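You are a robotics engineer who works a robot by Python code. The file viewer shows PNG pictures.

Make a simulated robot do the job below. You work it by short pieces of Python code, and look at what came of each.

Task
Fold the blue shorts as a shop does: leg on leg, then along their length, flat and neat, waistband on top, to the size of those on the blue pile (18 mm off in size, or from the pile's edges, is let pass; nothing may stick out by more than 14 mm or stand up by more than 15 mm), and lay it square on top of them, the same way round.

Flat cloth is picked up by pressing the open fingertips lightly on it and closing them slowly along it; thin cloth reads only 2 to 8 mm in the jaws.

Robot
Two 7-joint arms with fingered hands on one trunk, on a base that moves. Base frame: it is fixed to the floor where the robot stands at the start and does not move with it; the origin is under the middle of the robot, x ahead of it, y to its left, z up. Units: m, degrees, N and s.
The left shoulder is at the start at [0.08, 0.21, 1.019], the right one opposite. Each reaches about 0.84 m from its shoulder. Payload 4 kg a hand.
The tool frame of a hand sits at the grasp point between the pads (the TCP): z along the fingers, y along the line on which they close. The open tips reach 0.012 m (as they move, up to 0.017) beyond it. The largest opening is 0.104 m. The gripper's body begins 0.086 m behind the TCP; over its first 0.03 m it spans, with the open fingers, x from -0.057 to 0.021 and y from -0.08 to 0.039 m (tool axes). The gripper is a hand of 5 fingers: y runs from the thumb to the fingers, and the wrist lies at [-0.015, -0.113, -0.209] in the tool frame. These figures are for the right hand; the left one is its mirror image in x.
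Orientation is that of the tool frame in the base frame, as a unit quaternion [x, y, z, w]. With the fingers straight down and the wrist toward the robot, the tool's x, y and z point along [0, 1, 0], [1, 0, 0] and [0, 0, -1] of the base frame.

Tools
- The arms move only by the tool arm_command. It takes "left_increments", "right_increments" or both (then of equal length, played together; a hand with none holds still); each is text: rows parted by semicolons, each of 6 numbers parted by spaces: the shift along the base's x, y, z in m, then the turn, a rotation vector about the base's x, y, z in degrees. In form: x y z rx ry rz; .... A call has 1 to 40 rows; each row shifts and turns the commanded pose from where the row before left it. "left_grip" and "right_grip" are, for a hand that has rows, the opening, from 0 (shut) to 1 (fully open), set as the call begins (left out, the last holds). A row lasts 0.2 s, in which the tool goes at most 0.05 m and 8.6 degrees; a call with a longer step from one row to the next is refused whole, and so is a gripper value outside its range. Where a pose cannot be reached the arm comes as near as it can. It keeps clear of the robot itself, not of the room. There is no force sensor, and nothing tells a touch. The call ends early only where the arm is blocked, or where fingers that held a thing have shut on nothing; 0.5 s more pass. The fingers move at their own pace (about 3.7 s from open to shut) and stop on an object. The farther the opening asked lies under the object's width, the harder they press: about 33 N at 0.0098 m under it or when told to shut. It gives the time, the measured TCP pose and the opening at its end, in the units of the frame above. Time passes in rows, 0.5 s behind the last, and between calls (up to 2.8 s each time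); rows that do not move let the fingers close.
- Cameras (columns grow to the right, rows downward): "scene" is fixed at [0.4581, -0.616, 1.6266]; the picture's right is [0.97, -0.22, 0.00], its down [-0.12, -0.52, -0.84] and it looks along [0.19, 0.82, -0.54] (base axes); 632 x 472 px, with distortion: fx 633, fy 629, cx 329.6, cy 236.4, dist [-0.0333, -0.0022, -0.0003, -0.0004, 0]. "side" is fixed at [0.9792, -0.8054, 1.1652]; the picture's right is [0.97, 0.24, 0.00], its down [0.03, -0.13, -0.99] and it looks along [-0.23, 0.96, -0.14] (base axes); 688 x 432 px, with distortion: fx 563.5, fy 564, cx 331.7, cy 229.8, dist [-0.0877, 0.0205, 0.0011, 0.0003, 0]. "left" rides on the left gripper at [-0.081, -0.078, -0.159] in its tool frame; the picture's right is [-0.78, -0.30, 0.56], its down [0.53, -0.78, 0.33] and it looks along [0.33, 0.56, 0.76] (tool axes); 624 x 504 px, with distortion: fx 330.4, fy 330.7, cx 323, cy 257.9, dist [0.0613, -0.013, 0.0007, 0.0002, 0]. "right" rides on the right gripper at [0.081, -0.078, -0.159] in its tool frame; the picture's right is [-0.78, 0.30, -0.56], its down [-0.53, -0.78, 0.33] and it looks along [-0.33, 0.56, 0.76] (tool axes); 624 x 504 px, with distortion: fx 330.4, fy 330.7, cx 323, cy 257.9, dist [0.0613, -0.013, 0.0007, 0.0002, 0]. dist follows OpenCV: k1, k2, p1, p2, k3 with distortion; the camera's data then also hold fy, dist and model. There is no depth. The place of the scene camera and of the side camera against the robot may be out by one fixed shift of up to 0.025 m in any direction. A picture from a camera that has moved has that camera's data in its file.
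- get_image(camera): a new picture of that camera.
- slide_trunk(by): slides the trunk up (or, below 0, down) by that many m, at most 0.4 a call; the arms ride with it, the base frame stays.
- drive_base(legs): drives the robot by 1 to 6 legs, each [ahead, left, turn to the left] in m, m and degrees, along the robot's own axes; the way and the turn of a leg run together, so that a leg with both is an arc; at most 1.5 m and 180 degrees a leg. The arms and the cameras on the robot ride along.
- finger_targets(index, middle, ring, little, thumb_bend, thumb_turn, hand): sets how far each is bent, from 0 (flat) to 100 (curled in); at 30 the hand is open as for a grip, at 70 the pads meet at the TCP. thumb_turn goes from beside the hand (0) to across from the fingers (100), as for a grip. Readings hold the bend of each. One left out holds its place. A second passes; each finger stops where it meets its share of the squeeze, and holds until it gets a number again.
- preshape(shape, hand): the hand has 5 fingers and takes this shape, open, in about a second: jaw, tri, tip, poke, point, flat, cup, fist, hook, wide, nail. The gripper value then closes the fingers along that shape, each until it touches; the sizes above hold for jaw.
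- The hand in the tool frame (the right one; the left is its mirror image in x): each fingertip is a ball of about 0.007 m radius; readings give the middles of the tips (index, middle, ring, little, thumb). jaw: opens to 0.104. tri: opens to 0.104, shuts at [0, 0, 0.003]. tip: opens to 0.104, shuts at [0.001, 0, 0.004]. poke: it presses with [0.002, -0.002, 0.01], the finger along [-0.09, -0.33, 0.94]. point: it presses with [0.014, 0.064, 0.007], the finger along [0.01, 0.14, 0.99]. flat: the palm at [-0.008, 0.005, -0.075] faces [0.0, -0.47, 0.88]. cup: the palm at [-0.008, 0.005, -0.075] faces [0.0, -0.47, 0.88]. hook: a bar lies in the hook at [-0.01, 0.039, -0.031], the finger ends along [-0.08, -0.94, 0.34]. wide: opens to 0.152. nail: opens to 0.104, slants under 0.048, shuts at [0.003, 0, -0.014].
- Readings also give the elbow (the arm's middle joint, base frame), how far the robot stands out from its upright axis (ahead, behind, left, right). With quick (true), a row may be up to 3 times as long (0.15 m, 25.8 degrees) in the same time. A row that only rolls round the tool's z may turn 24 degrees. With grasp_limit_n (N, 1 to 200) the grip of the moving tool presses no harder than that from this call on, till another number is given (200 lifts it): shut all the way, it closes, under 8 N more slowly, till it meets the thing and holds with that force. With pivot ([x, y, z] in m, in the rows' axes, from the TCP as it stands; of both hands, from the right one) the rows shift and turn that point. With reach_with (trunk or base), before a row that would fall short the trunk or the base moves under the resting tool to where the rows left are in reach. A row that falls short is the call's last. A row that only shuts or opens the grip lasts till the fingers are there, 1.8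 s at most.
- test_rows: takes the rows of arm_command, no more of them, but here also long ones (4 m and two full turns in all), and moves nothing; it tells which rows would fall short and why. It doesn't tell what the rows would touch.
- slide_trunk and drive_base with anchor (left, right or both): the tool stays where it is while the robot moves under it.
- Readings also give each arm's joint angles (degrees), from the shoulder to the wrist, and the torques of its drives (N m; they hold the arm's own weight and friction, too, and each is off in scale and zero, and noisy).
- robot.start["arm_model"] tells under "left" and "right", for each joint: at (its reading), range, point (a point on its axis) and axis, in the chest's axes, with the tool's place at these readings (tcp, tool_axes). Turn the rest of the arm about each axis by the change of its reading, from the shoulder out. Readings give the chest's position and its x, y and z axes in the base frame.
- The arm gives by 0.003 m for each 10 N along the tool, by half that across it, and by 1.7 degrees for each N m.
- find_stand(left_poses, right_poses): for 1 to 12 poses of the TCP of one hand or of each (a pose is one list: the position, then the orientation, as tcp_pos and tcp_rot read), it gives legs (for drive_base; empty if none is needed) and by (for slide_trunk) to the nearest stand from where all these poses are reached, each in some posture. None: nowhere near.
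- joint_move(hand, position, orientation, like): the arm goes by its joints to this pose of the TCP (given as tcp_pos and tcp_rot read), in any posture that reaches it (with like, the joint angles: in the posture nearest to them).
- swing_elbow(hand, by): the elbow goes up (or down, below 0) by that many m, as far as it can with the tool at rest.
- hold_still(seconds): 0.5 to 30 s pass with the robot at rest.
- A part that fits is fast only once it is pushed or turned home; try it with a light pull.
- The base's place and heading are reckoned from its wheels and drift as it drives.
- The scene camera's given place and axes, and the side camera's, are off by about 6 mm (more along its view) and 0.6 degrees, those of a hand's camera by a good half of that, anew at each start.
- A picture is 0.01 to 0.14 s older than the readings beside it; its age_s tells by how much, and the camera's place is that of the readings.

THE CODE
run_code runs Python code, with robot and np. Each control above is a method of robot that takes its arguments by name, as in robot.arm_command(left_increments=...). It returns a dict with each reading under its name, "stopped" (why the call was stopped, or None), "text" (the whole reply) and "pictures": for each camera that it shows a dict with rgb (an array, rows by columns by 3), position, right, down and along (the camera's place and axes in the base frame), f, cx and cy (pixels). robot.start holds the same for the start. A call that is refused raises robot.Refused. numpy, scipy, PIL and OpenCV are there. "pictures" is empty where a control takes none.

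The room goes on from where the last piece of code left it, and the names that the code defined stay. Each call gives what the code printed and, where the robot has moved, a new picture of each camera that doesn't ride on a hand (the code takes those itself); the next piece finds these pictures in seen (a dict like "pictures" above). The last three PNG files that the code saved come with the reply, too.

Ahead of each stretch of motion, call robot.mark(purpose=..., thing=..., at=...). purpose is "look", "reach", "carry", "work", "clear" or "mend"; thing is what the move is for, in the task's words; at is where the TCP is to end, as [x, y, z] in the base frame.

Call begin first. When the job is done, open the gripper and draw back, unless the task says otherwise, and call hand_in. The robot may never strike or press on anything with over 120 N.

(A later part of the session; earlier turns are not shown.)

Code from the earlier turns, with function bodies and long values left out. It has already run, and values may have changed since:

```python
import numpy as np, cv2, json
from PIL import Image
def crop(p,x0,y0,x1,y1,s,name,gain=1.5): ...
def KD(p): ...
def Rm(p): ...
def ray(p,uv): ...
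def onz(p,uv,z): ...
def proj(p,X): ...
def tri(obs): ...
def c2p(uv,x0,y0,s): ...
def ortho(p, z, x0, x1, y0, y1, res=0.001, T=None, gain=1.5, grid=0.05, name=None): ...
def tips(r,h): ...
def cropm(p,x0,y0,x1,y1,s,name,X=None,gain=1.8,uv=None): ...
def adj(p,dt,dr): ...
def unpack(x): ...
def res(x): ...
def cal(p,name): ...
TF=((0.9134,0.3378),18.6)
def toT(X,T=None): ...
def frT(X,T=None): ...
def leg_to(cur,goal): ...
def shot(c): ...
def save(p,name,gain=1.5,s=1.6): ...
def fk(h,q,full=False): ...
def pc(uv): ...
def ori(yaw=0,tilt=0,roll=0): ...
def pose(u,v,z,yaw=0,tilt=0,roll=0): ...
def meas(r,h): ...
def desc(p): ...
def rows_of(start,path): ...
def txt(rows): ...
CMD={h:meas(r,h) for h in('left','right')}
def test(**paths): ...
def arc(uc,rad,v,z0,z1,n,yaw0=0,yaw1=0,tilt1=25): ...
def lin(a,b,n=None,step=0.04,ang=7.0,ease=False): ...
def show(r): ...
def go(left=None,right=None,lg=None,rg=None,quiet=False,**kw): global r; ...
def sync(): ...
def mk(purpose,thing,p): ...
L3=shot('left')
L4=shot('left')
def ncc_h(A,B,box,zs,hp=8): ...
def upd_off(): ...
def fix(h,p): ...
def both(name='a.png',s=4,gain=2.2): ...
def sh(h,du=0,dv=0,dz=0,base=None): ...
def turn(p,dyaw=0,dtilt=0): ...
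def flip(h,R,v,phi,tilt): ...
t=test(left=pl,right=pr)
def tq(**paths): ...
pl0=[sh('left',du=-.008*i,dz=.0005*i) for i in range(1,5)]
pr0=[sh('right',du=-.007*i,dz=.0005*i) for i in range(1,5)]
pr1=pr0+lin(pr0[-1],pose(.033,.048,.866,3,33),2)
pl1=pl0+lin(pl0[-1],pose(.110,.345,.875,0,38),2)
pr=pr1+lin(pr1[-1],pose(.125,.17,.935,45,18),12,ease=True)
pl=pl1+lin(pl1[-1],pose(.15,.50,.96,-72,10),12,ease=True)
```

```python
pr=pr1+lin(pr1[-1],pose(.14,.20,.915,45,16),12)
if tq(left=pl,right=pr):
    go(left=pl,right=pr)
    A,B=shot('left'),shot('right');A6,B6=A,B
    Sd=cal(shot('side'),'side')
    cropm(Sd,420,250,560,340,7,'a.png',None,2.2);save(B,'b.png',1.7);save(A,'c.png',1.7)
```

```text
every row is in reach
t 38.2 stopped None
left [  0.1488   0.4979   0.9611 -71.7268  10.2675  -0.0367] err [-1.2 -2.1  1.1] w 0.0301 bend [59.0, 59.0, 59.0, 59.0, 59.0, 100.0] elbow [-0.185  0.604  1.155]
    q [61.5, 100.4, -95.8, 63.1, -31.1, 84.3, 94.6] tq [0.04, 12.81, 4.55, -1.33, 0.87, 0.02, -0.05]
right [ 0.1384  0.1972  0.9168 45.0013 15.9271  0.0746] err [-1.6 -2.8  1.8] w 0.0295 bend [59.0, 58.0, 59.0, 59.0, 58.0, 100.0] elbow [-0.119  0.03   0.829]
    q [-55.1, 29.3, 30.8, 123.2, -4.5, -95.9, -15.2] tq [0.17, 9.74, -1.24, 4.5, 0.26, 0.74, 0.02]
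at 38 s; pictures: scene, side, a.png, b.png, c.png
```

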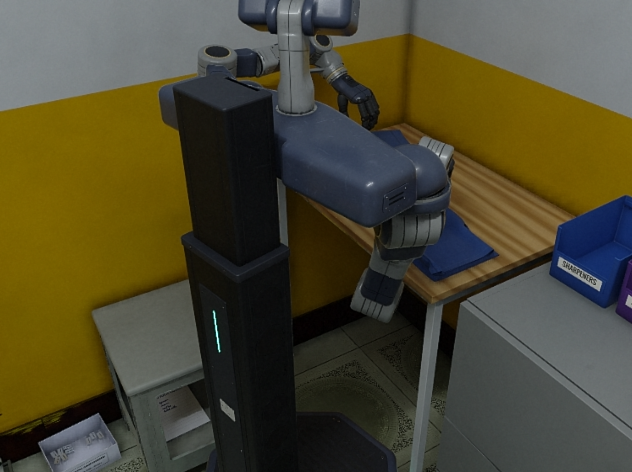

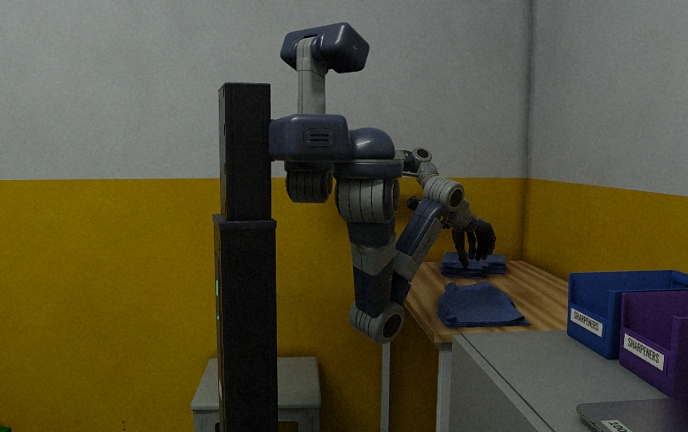

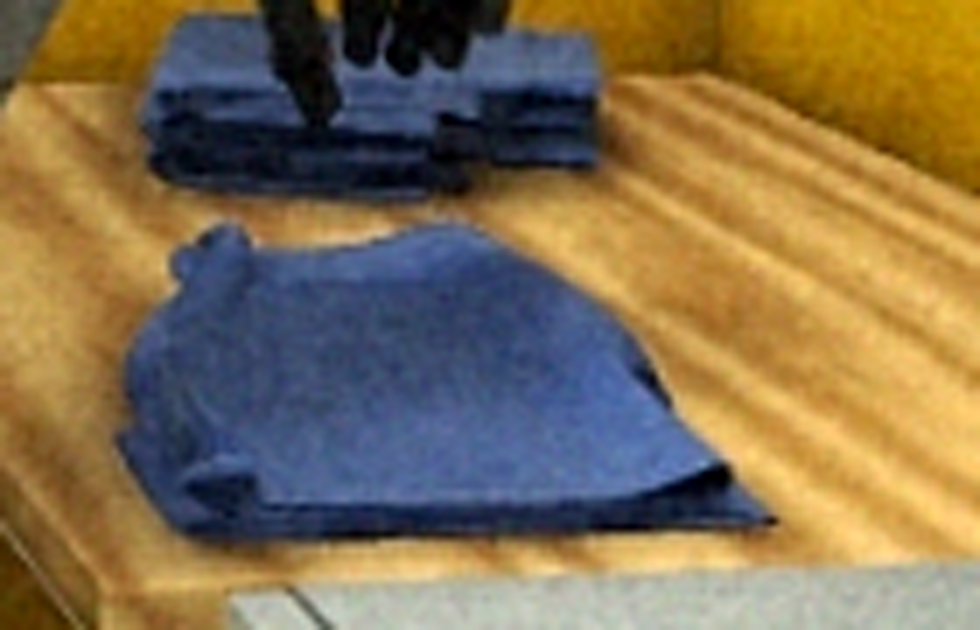

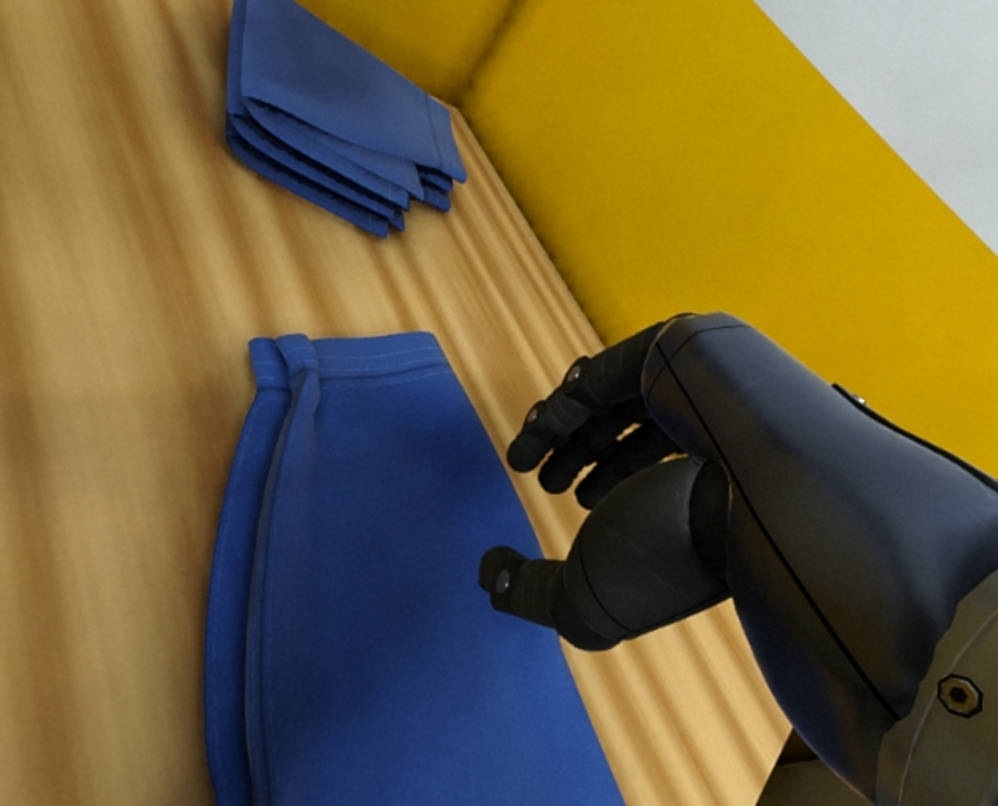

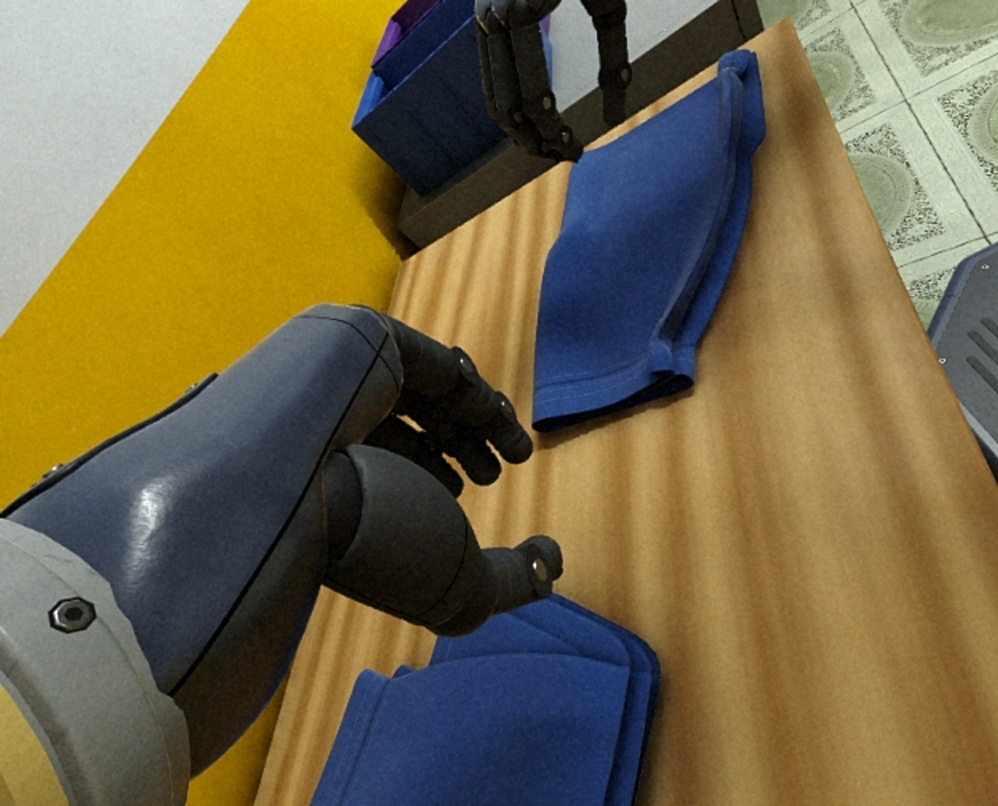

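```python
cropm(A,320,15,490,280,4,'a.png',None,2.0)
Image.fromarray(np.hstack([cropm(A,385,195,450,260,8,None,None,2.2),cropm(B,140,195,215,260,8,None,None,2.6)])).save('b.png')
Image.fromarray(np.vstack([ortho(A,0.812,0.0,0.3,-0.03,0.42,0.0006,TF,gain=2),ortho(B,0.812,0.0,0.3,-0.03,0.42,0.0006,TF,gain=2.2)])).save('c.png')
```

```text
at 38 s; pictures: a.png, b.png, c.png
```

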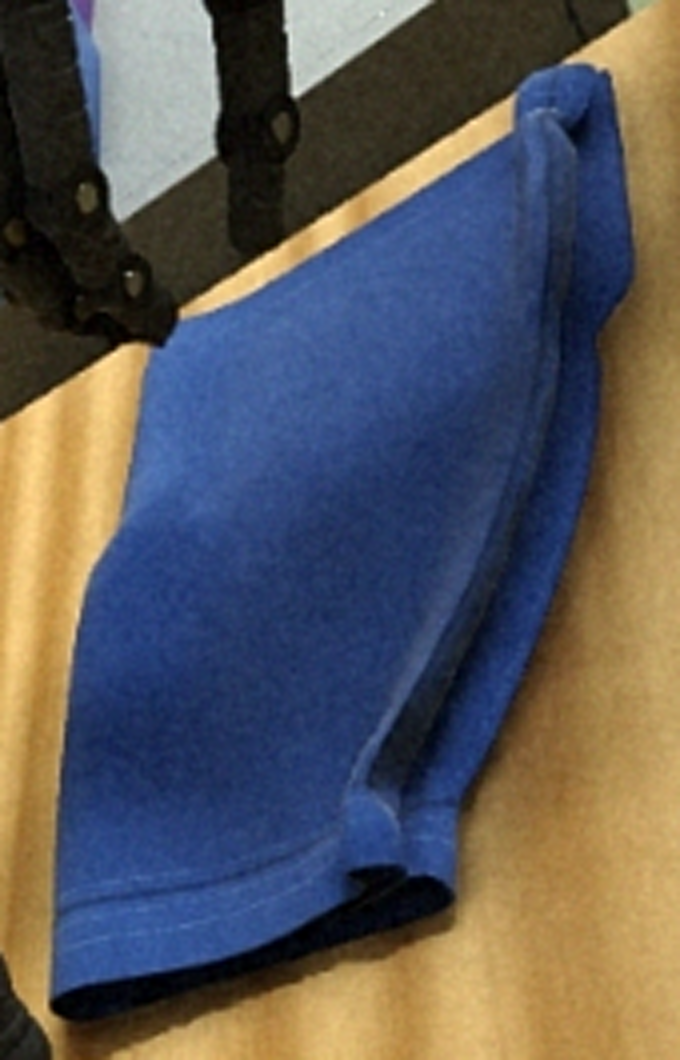

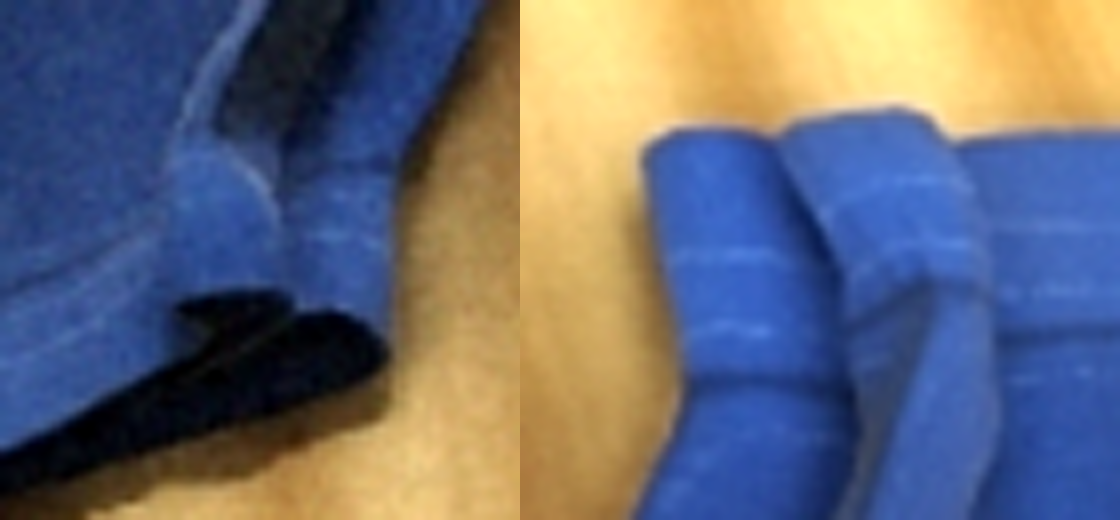

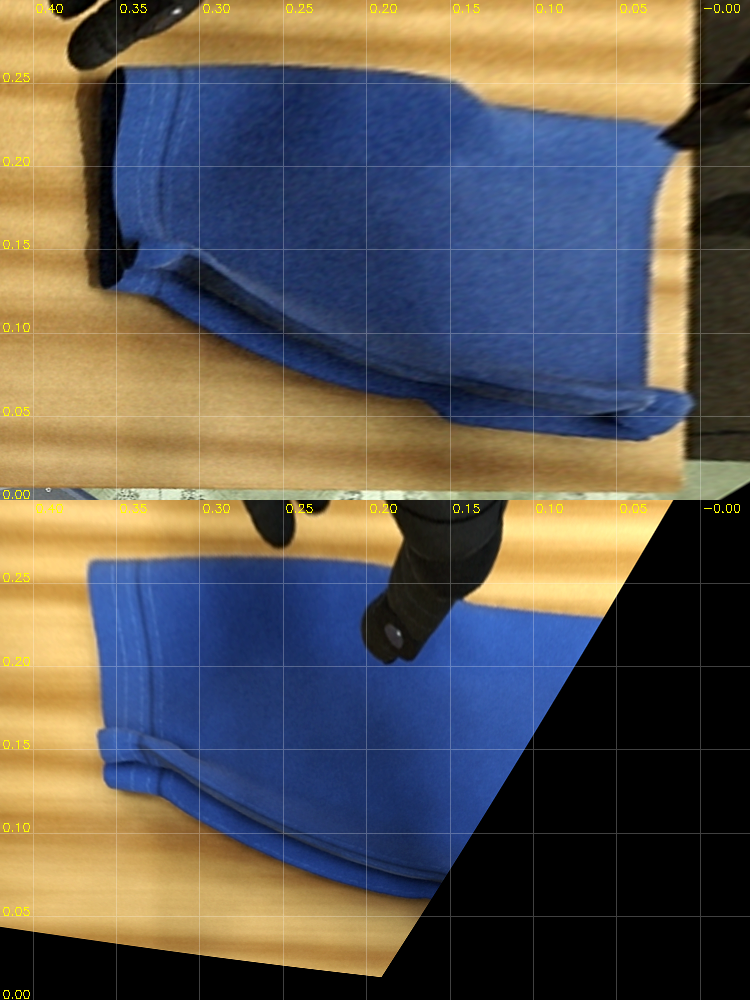

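```python
cropm(B,130,0,310,160,6,'a.png',None,2.6)
cropm(A,180,360,430,504,4.5,'b.png',None,2.2)
cropm(L4,130,420,220,504,8,'c.png',None,3.5)
for k,(a,b) in {'low waist corner':((390,358),(645,150)),'up waist top':((235,290),(890,108))}.items():
    print(k,toT(tri([(A,c2p(a,385,195,8)),(B,c2p((b[0]-520,b[1]),140,195,8))])[0]))
print(toT(tri([(A,c2p((52,1000),320,15,4)),(B,pc((431,333)))])[0]))
```

```text
low waist corner [0.128  0.3559 0.8102]
up waist top [0.1437 0.3487 0.8273]
[0.249  0.3561 0.8241]
at 38 s; pictures: a.png, b.png, c.png
```

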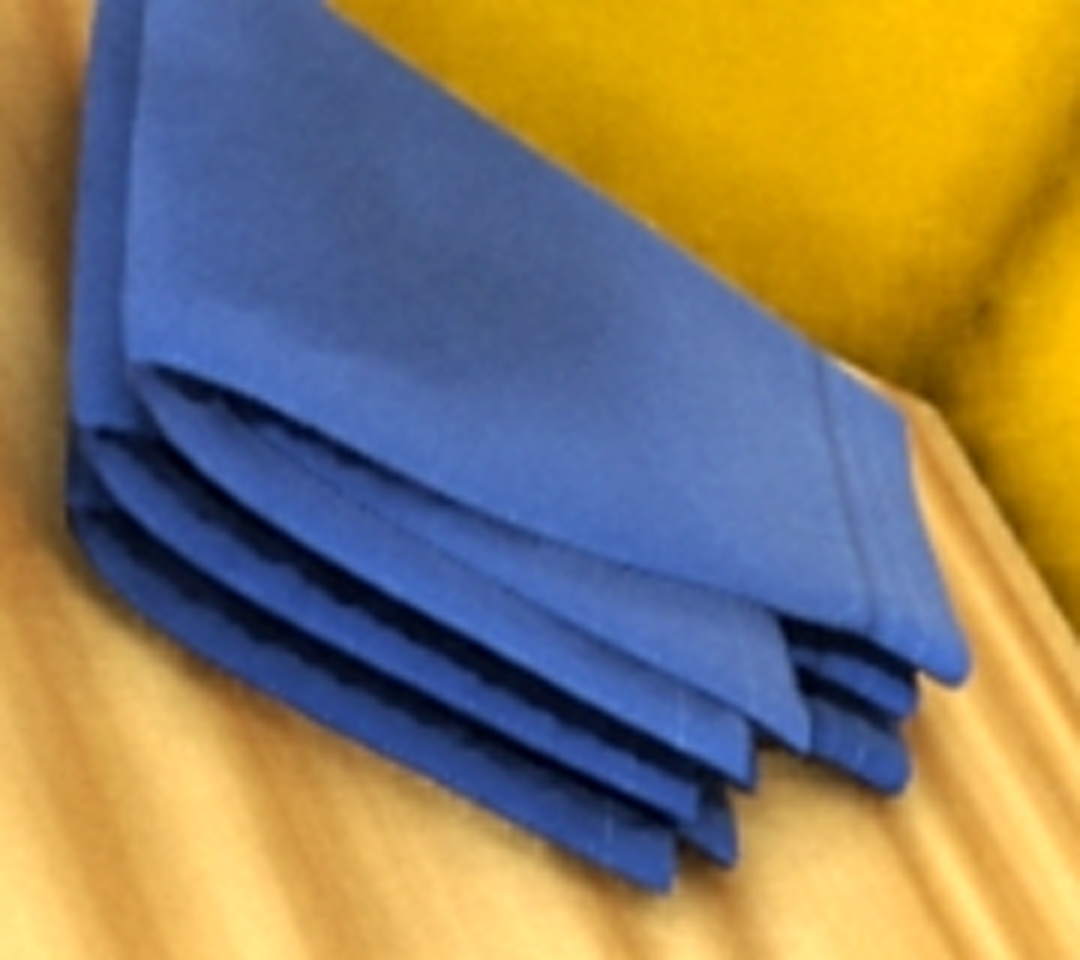

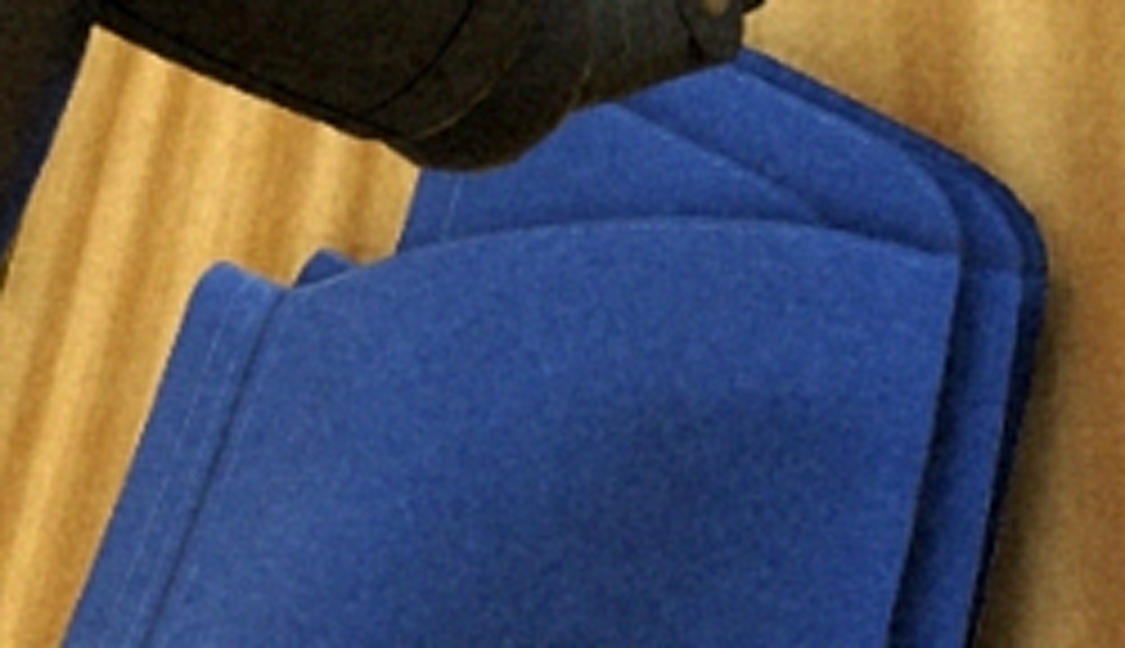

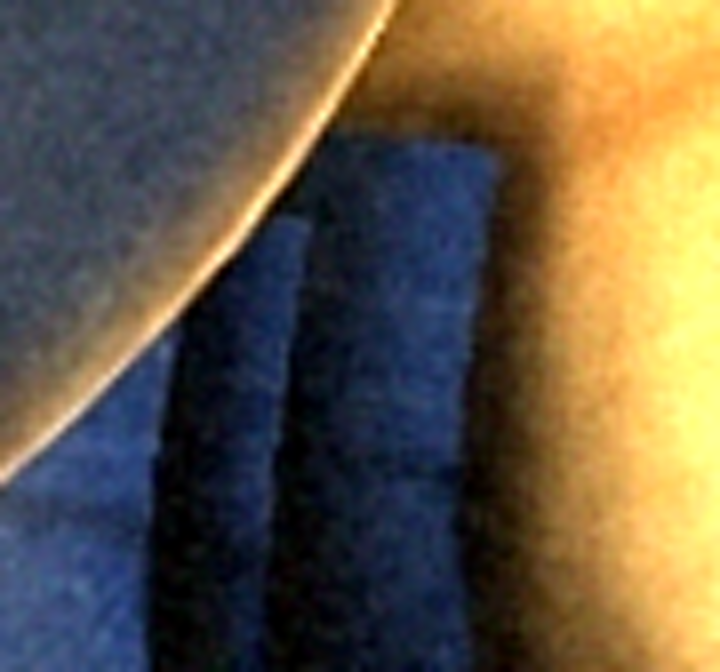

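```python
mk('reach','blue shorts, outer edge',pose(.16,.29,.82))
r=robot.slide_trunk(by=0.09,anchor='both');sync();show(r)
```

```text
t 40.0 stopped None
left [  0.149    0.4971   0.9603 -71.7268  10.2675  -0.0367] err [0. 0. 0.] w 0.0301 bend [59.0, 59.0, 59.0, 59.0, 59.0, 100.0] elbow [-0.18   0.608  1.2  ]
    q [60.9, 91.3, -101.4, 63.3, -35.6, 77.7, 88.2] tq [0.32, 13.45, 4.68, -0.55, 1.0, -0.02, -0.02]
right [ 0.1388  0.1979  0.9158 44.8864 15.9233  0.0907] err [0. 0. 0.] w 0.0295 bend [59.0, 59.0, 59.0, 59.0, 58.0, 100.0] elbow [-0.16  -0.059  0.89 ]
    q [-59.4, 9.9, 33.5, 118.8, 2.1, -74.5, -8.9] tq [-0.85, 6.49, -0.98, 6.25, 0.19, 0.78, -0.02]
at 40 s; pictures: scene, side
```

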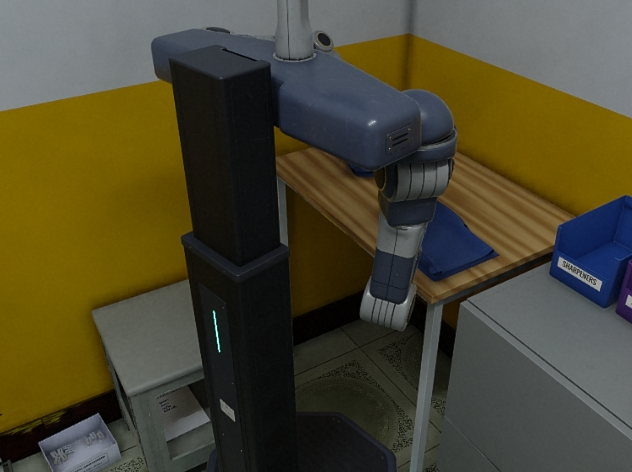

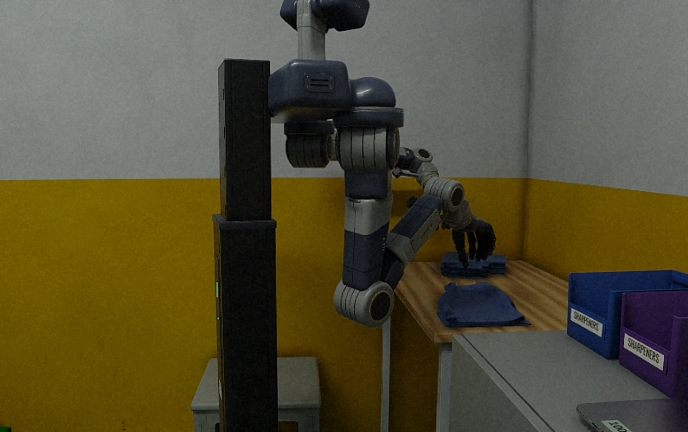

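```python
OFF={h:np.zeros(3) for h in CMD}
p=lin(CMD['right'],pose(.104,.080,.845,78,0),9,ease=True)+[pose(.103,.079,.830,78,0),pose(.099,.078,.820,78,0)]
p+=[pose(u,.078,z,78,0) for u,z in[(.092,.8185),(.084,.8185),(.076,.8185),(.068,.8185),(.060,.819),(.053,.820),(.048,.824),(.046,.835),(.052,.855),(.065,.872)]]
mk('work','blue shorts: smooth the edge',p[-3])
if tq(right=p):
    go(right=p,rg=.58)
    A,B=shot('left'),shot('right')
    Sd=cal(shot('side'),'side')
    cropm(Sd,420,250,560,340,7,'a.png',None,2.2);save(B,'b.png',1.7);cropm(A,320,15,490,280,4,'c.png',None,2.0)
```

```text
every row is in reach
t 44.8 stopped None
left [  0.1492   0.4975   0.9613 -71.7268  10.2675  -0.0367] err [0.1 0.4 1. ] w 0.0301 bend [59.0, 59.0, 59.0, 59.0, 59.0, 100.0] elbow [-0.18   0.608  1.2  ]
    q [60.9, 91.4, -101.3, 63.2, -35.5, 77.8, 88.2] tq [0.71, 13.84, 4.88, -0.29, 0.94, 0.04, 0.02]
right [ 0.0649  0.0769  0.8732 77.8235  0.1016 -0.2353] err [-0.1 -1.1  1.2] w 0.0574 bend [47.0, 47.0, 47.0, 47.0, 49.0, 100.0] elbow [-0.171 -0.088  0.888]
    q [-41.2, 3.0, 39.4, 124.3, 32.3, -105.6, -49.6] tq [-1.06, 4.84, -0.58, 5.56, 0.53, 0.41, 0.02]
at 45 s; pictures: scene, side, a.png, b.png, c.png
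```

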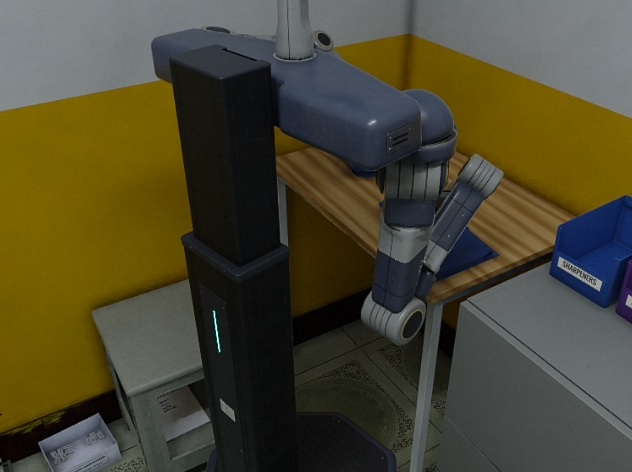

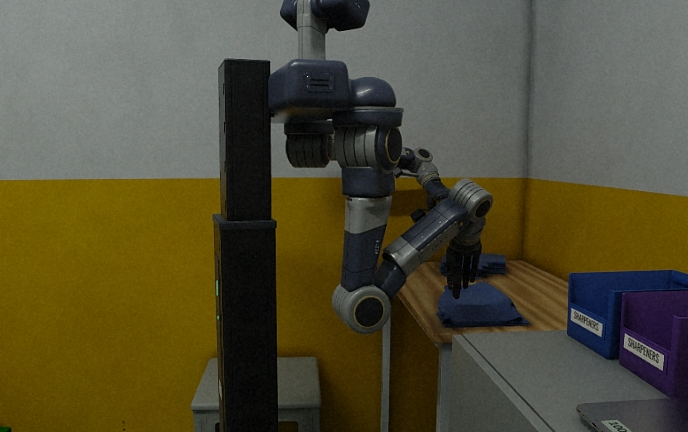

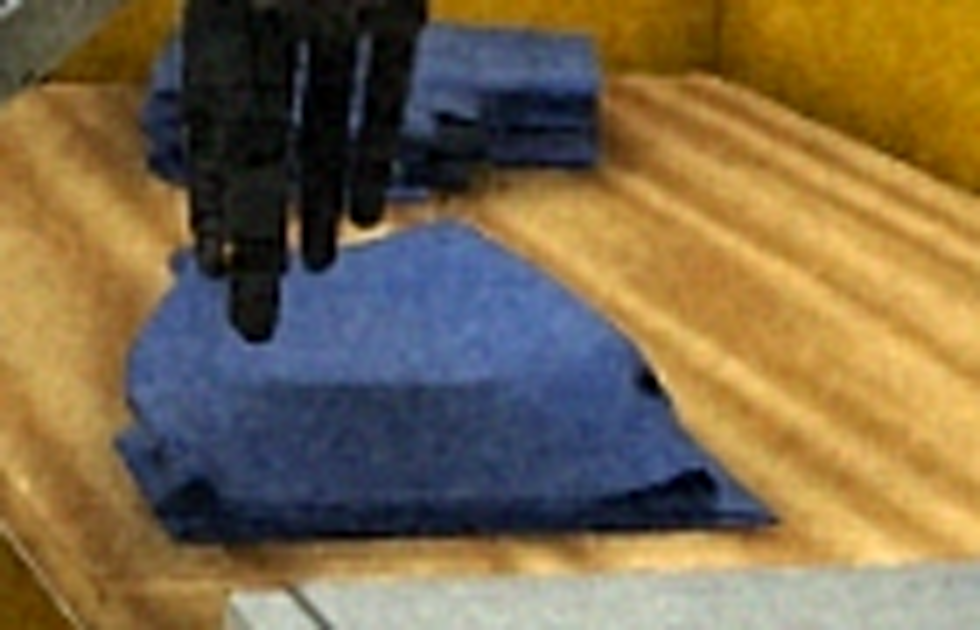

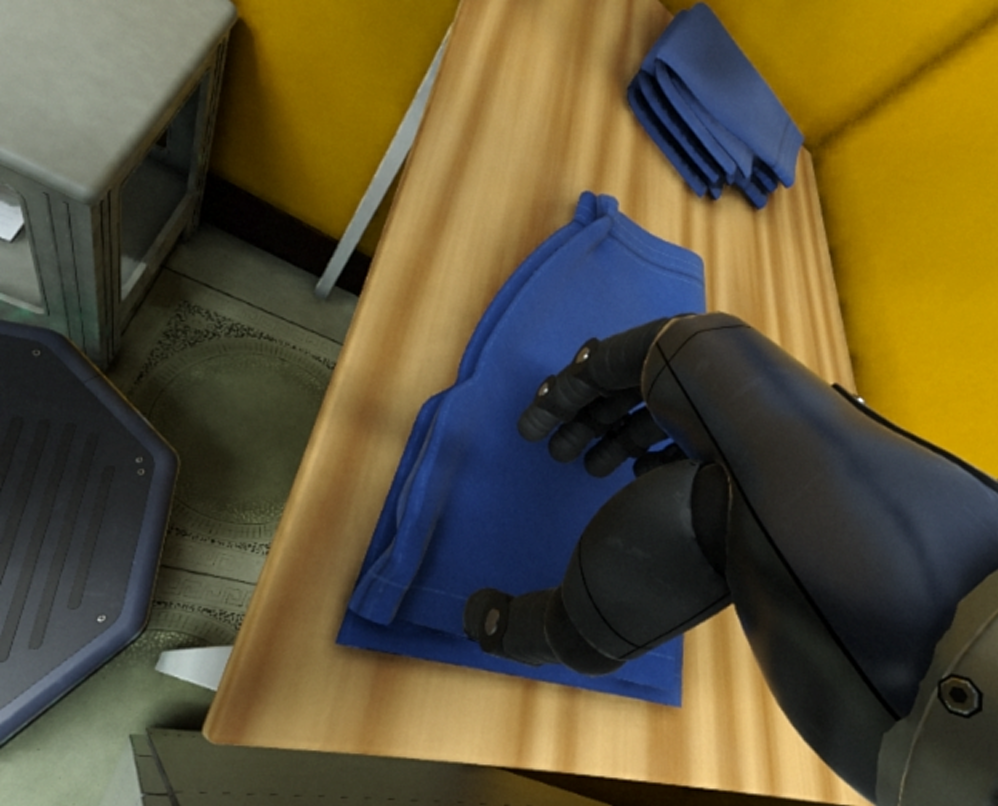

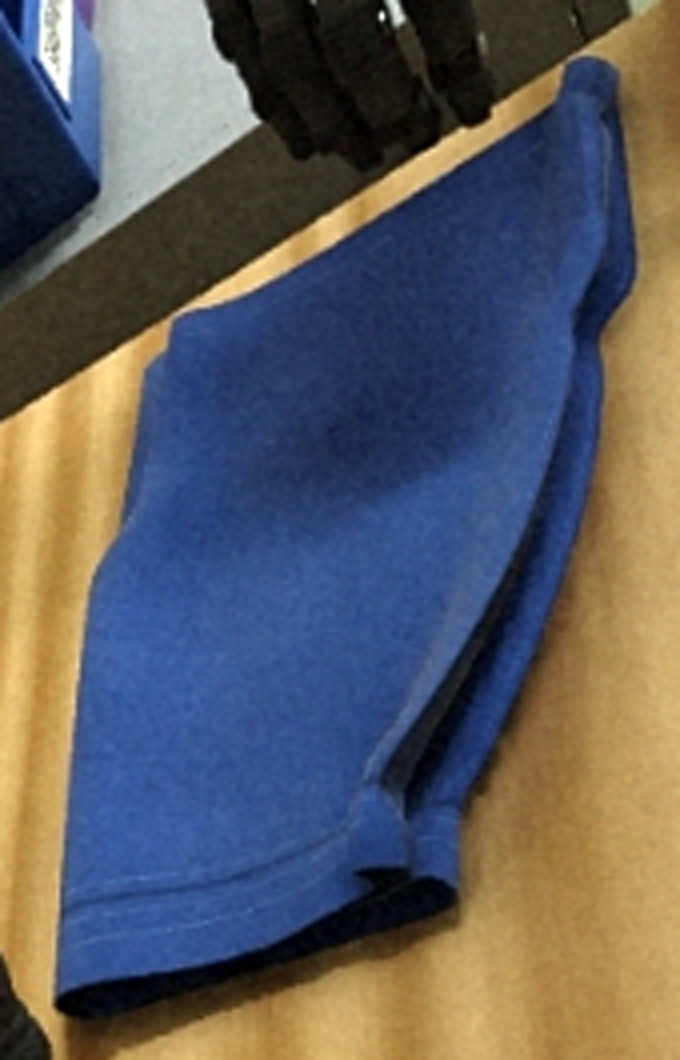

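```python
cropm(B,195,220,445,455,4,'a.png',None,2.2)
cropm(B,320,105,450,205,7,'b.png',None,2.2)
ortho(B,0.808,0.0,0.3,-0.03,0.42,0.0005,TF,gain=2.2,name='c.png')
```

```text
at 45 s; pictures: a.png, b.png, c.png
```

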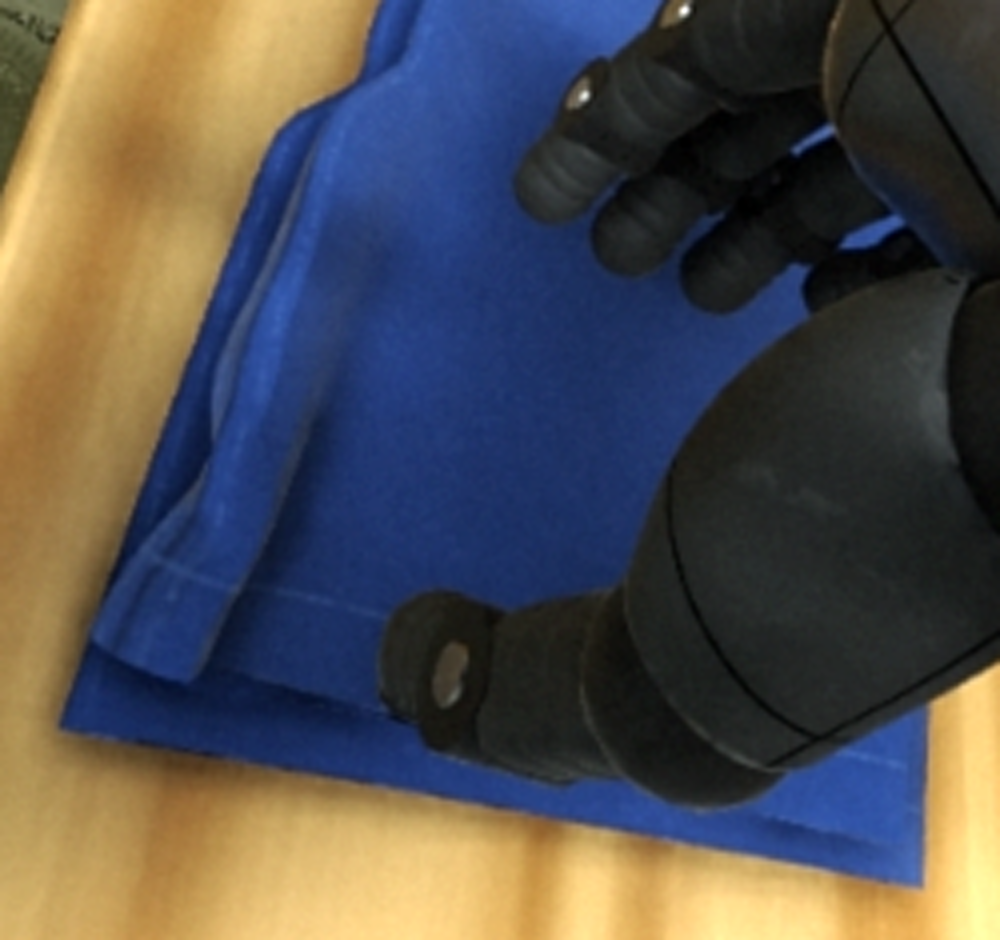

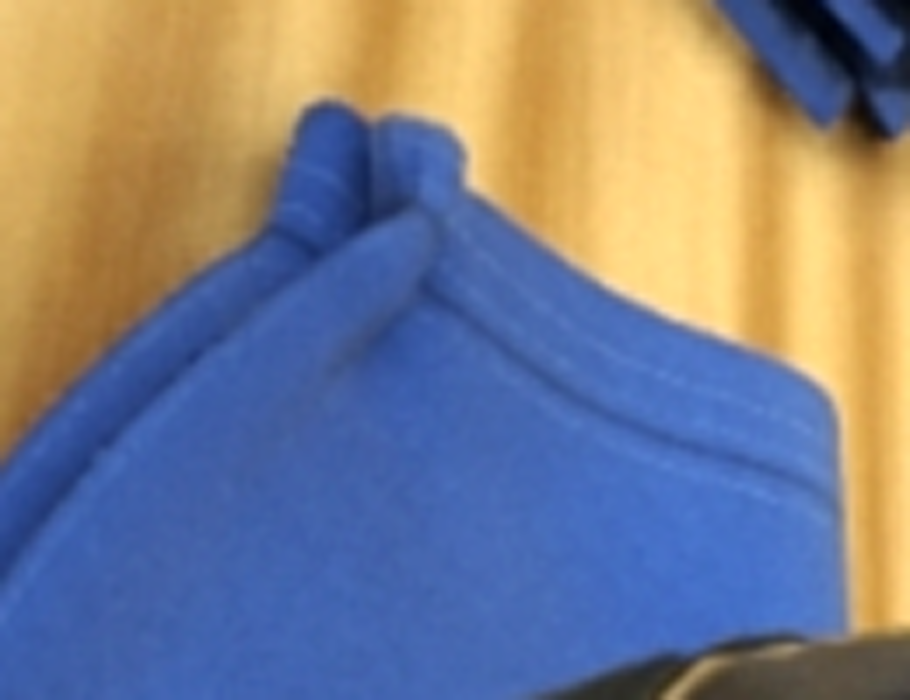

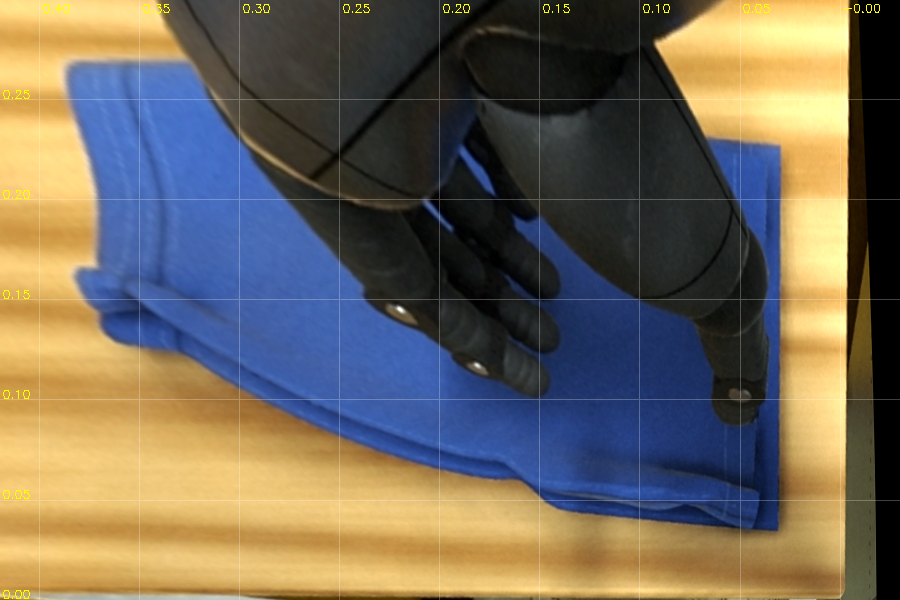

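```python
A7,B7=A,B
p=lin(CMD['right'],pose(.174,.296,.852,70,0),8,ease=True)+[pose(.175,.302,.834,70,0),pose(.172,.303,.822,70,0)]
p+=[pose(u,.303,z,70,0) for u,z in[(.165,.8195),(.157,.8195),(.149,.8195),(.141,.820),(.134,.821),(.130,.826),(.130,.838),(.138,.856)]]
p+=lin(p[-1],pose(.192,.335,.872,90,0),4)
mk('work','blue shorts: smooth the edge',p[-7])
if tq(right=p):
    go(right=p)
    A,B=shot('left'),shot('right');A8,B8=A,B
    save(B,'b.png',1.7);cropm(A,320,15,490,280,4,'c.png',None,2.0)
    cropm(cal(shot('side'),'side'),420,250,560,340,7,'a.png',None,2.2)
```

```text
every row is in reach
t 49.6 stopped None
left [  0.1496   0.4978   0.961  -71.7268  10.2675  -0.0367] err [0.5 0.7 0.7] w 0.0301 bend [59.0, 59.0, 59.0, 59.0, 59.0, 100.0] elbow [-0.18   0.608  1.201]
    q [61.1, 91.5, -101.3, 63.5, -35.5, 77.6, 88.3] tq [0.97, 13.85, 4.91, -0.15, 0.98, 0.07, 0.03]
right [ 0.1925  0.3345  0.8727 90.2867  0.1507  0.2074] err [ 0.5 -0.5  0.7] w 0.0574 bend [47.0, 47.0, 47.0, 47.0, 49.0, 100.0] elbow [-0.043  0.084  0.979]
    q [-42.2, 49.1, 26.9, 62.0, 11.1, -86.8, -56.7] tq [-0.09, 16.78, -1.49, 6.64, 0.69, 0.25, -0.06]
at 50 s; pictures: scene, side, b.png, c.png, a.png
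```

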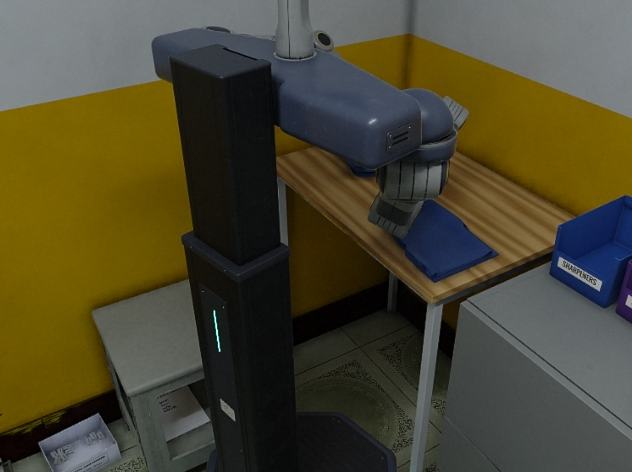

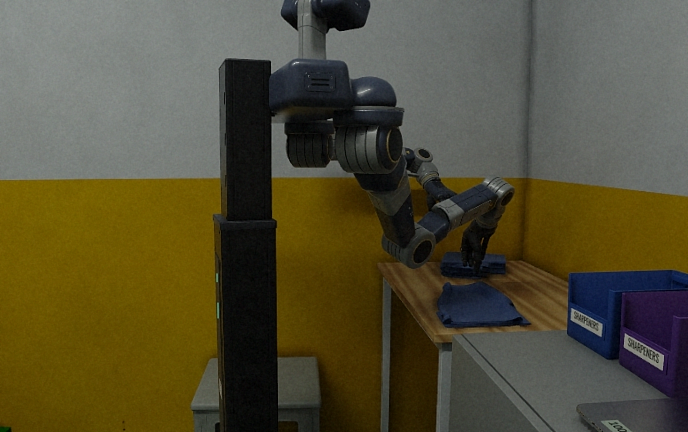

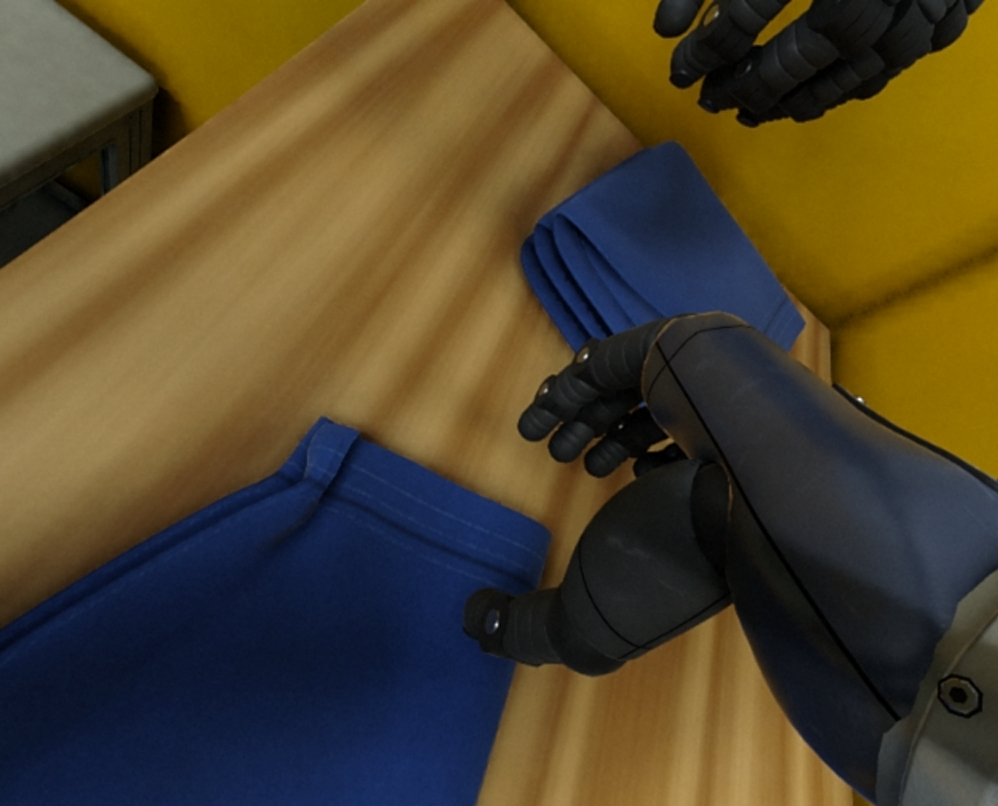

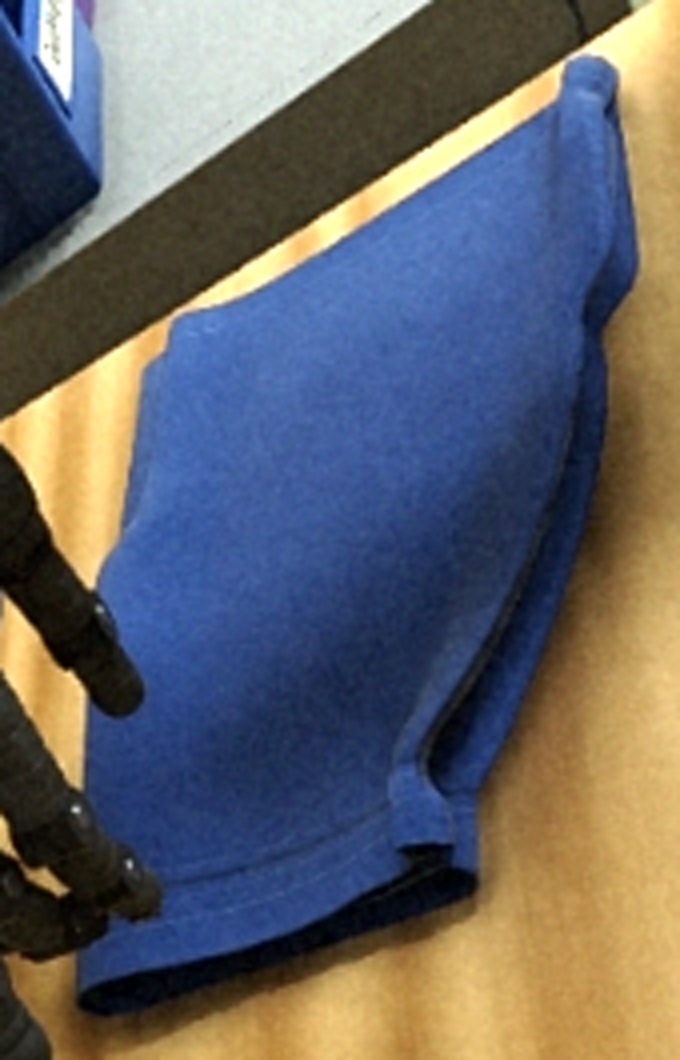

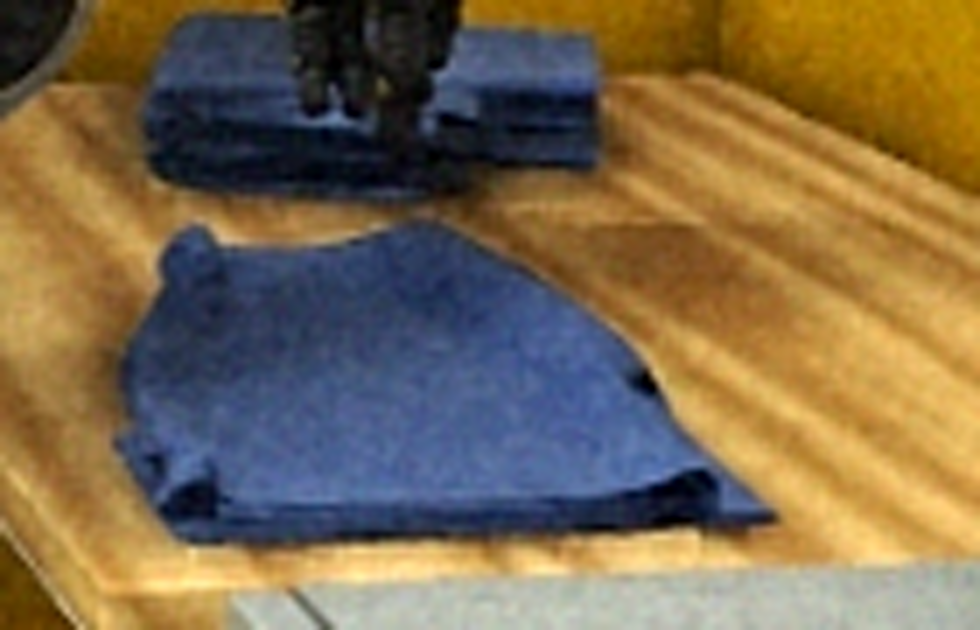

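```python
cropm(L3,290,20,500,210,5,'a.png',None,2.2)
cropm(B7,380,0,520,140,7,'b.png',None,2.4)
cropm(B8,315,70,530,230,5,'c.png',None,2.4)
```

```text
at 50 s; pictures: a.png, b.png, c.png
```

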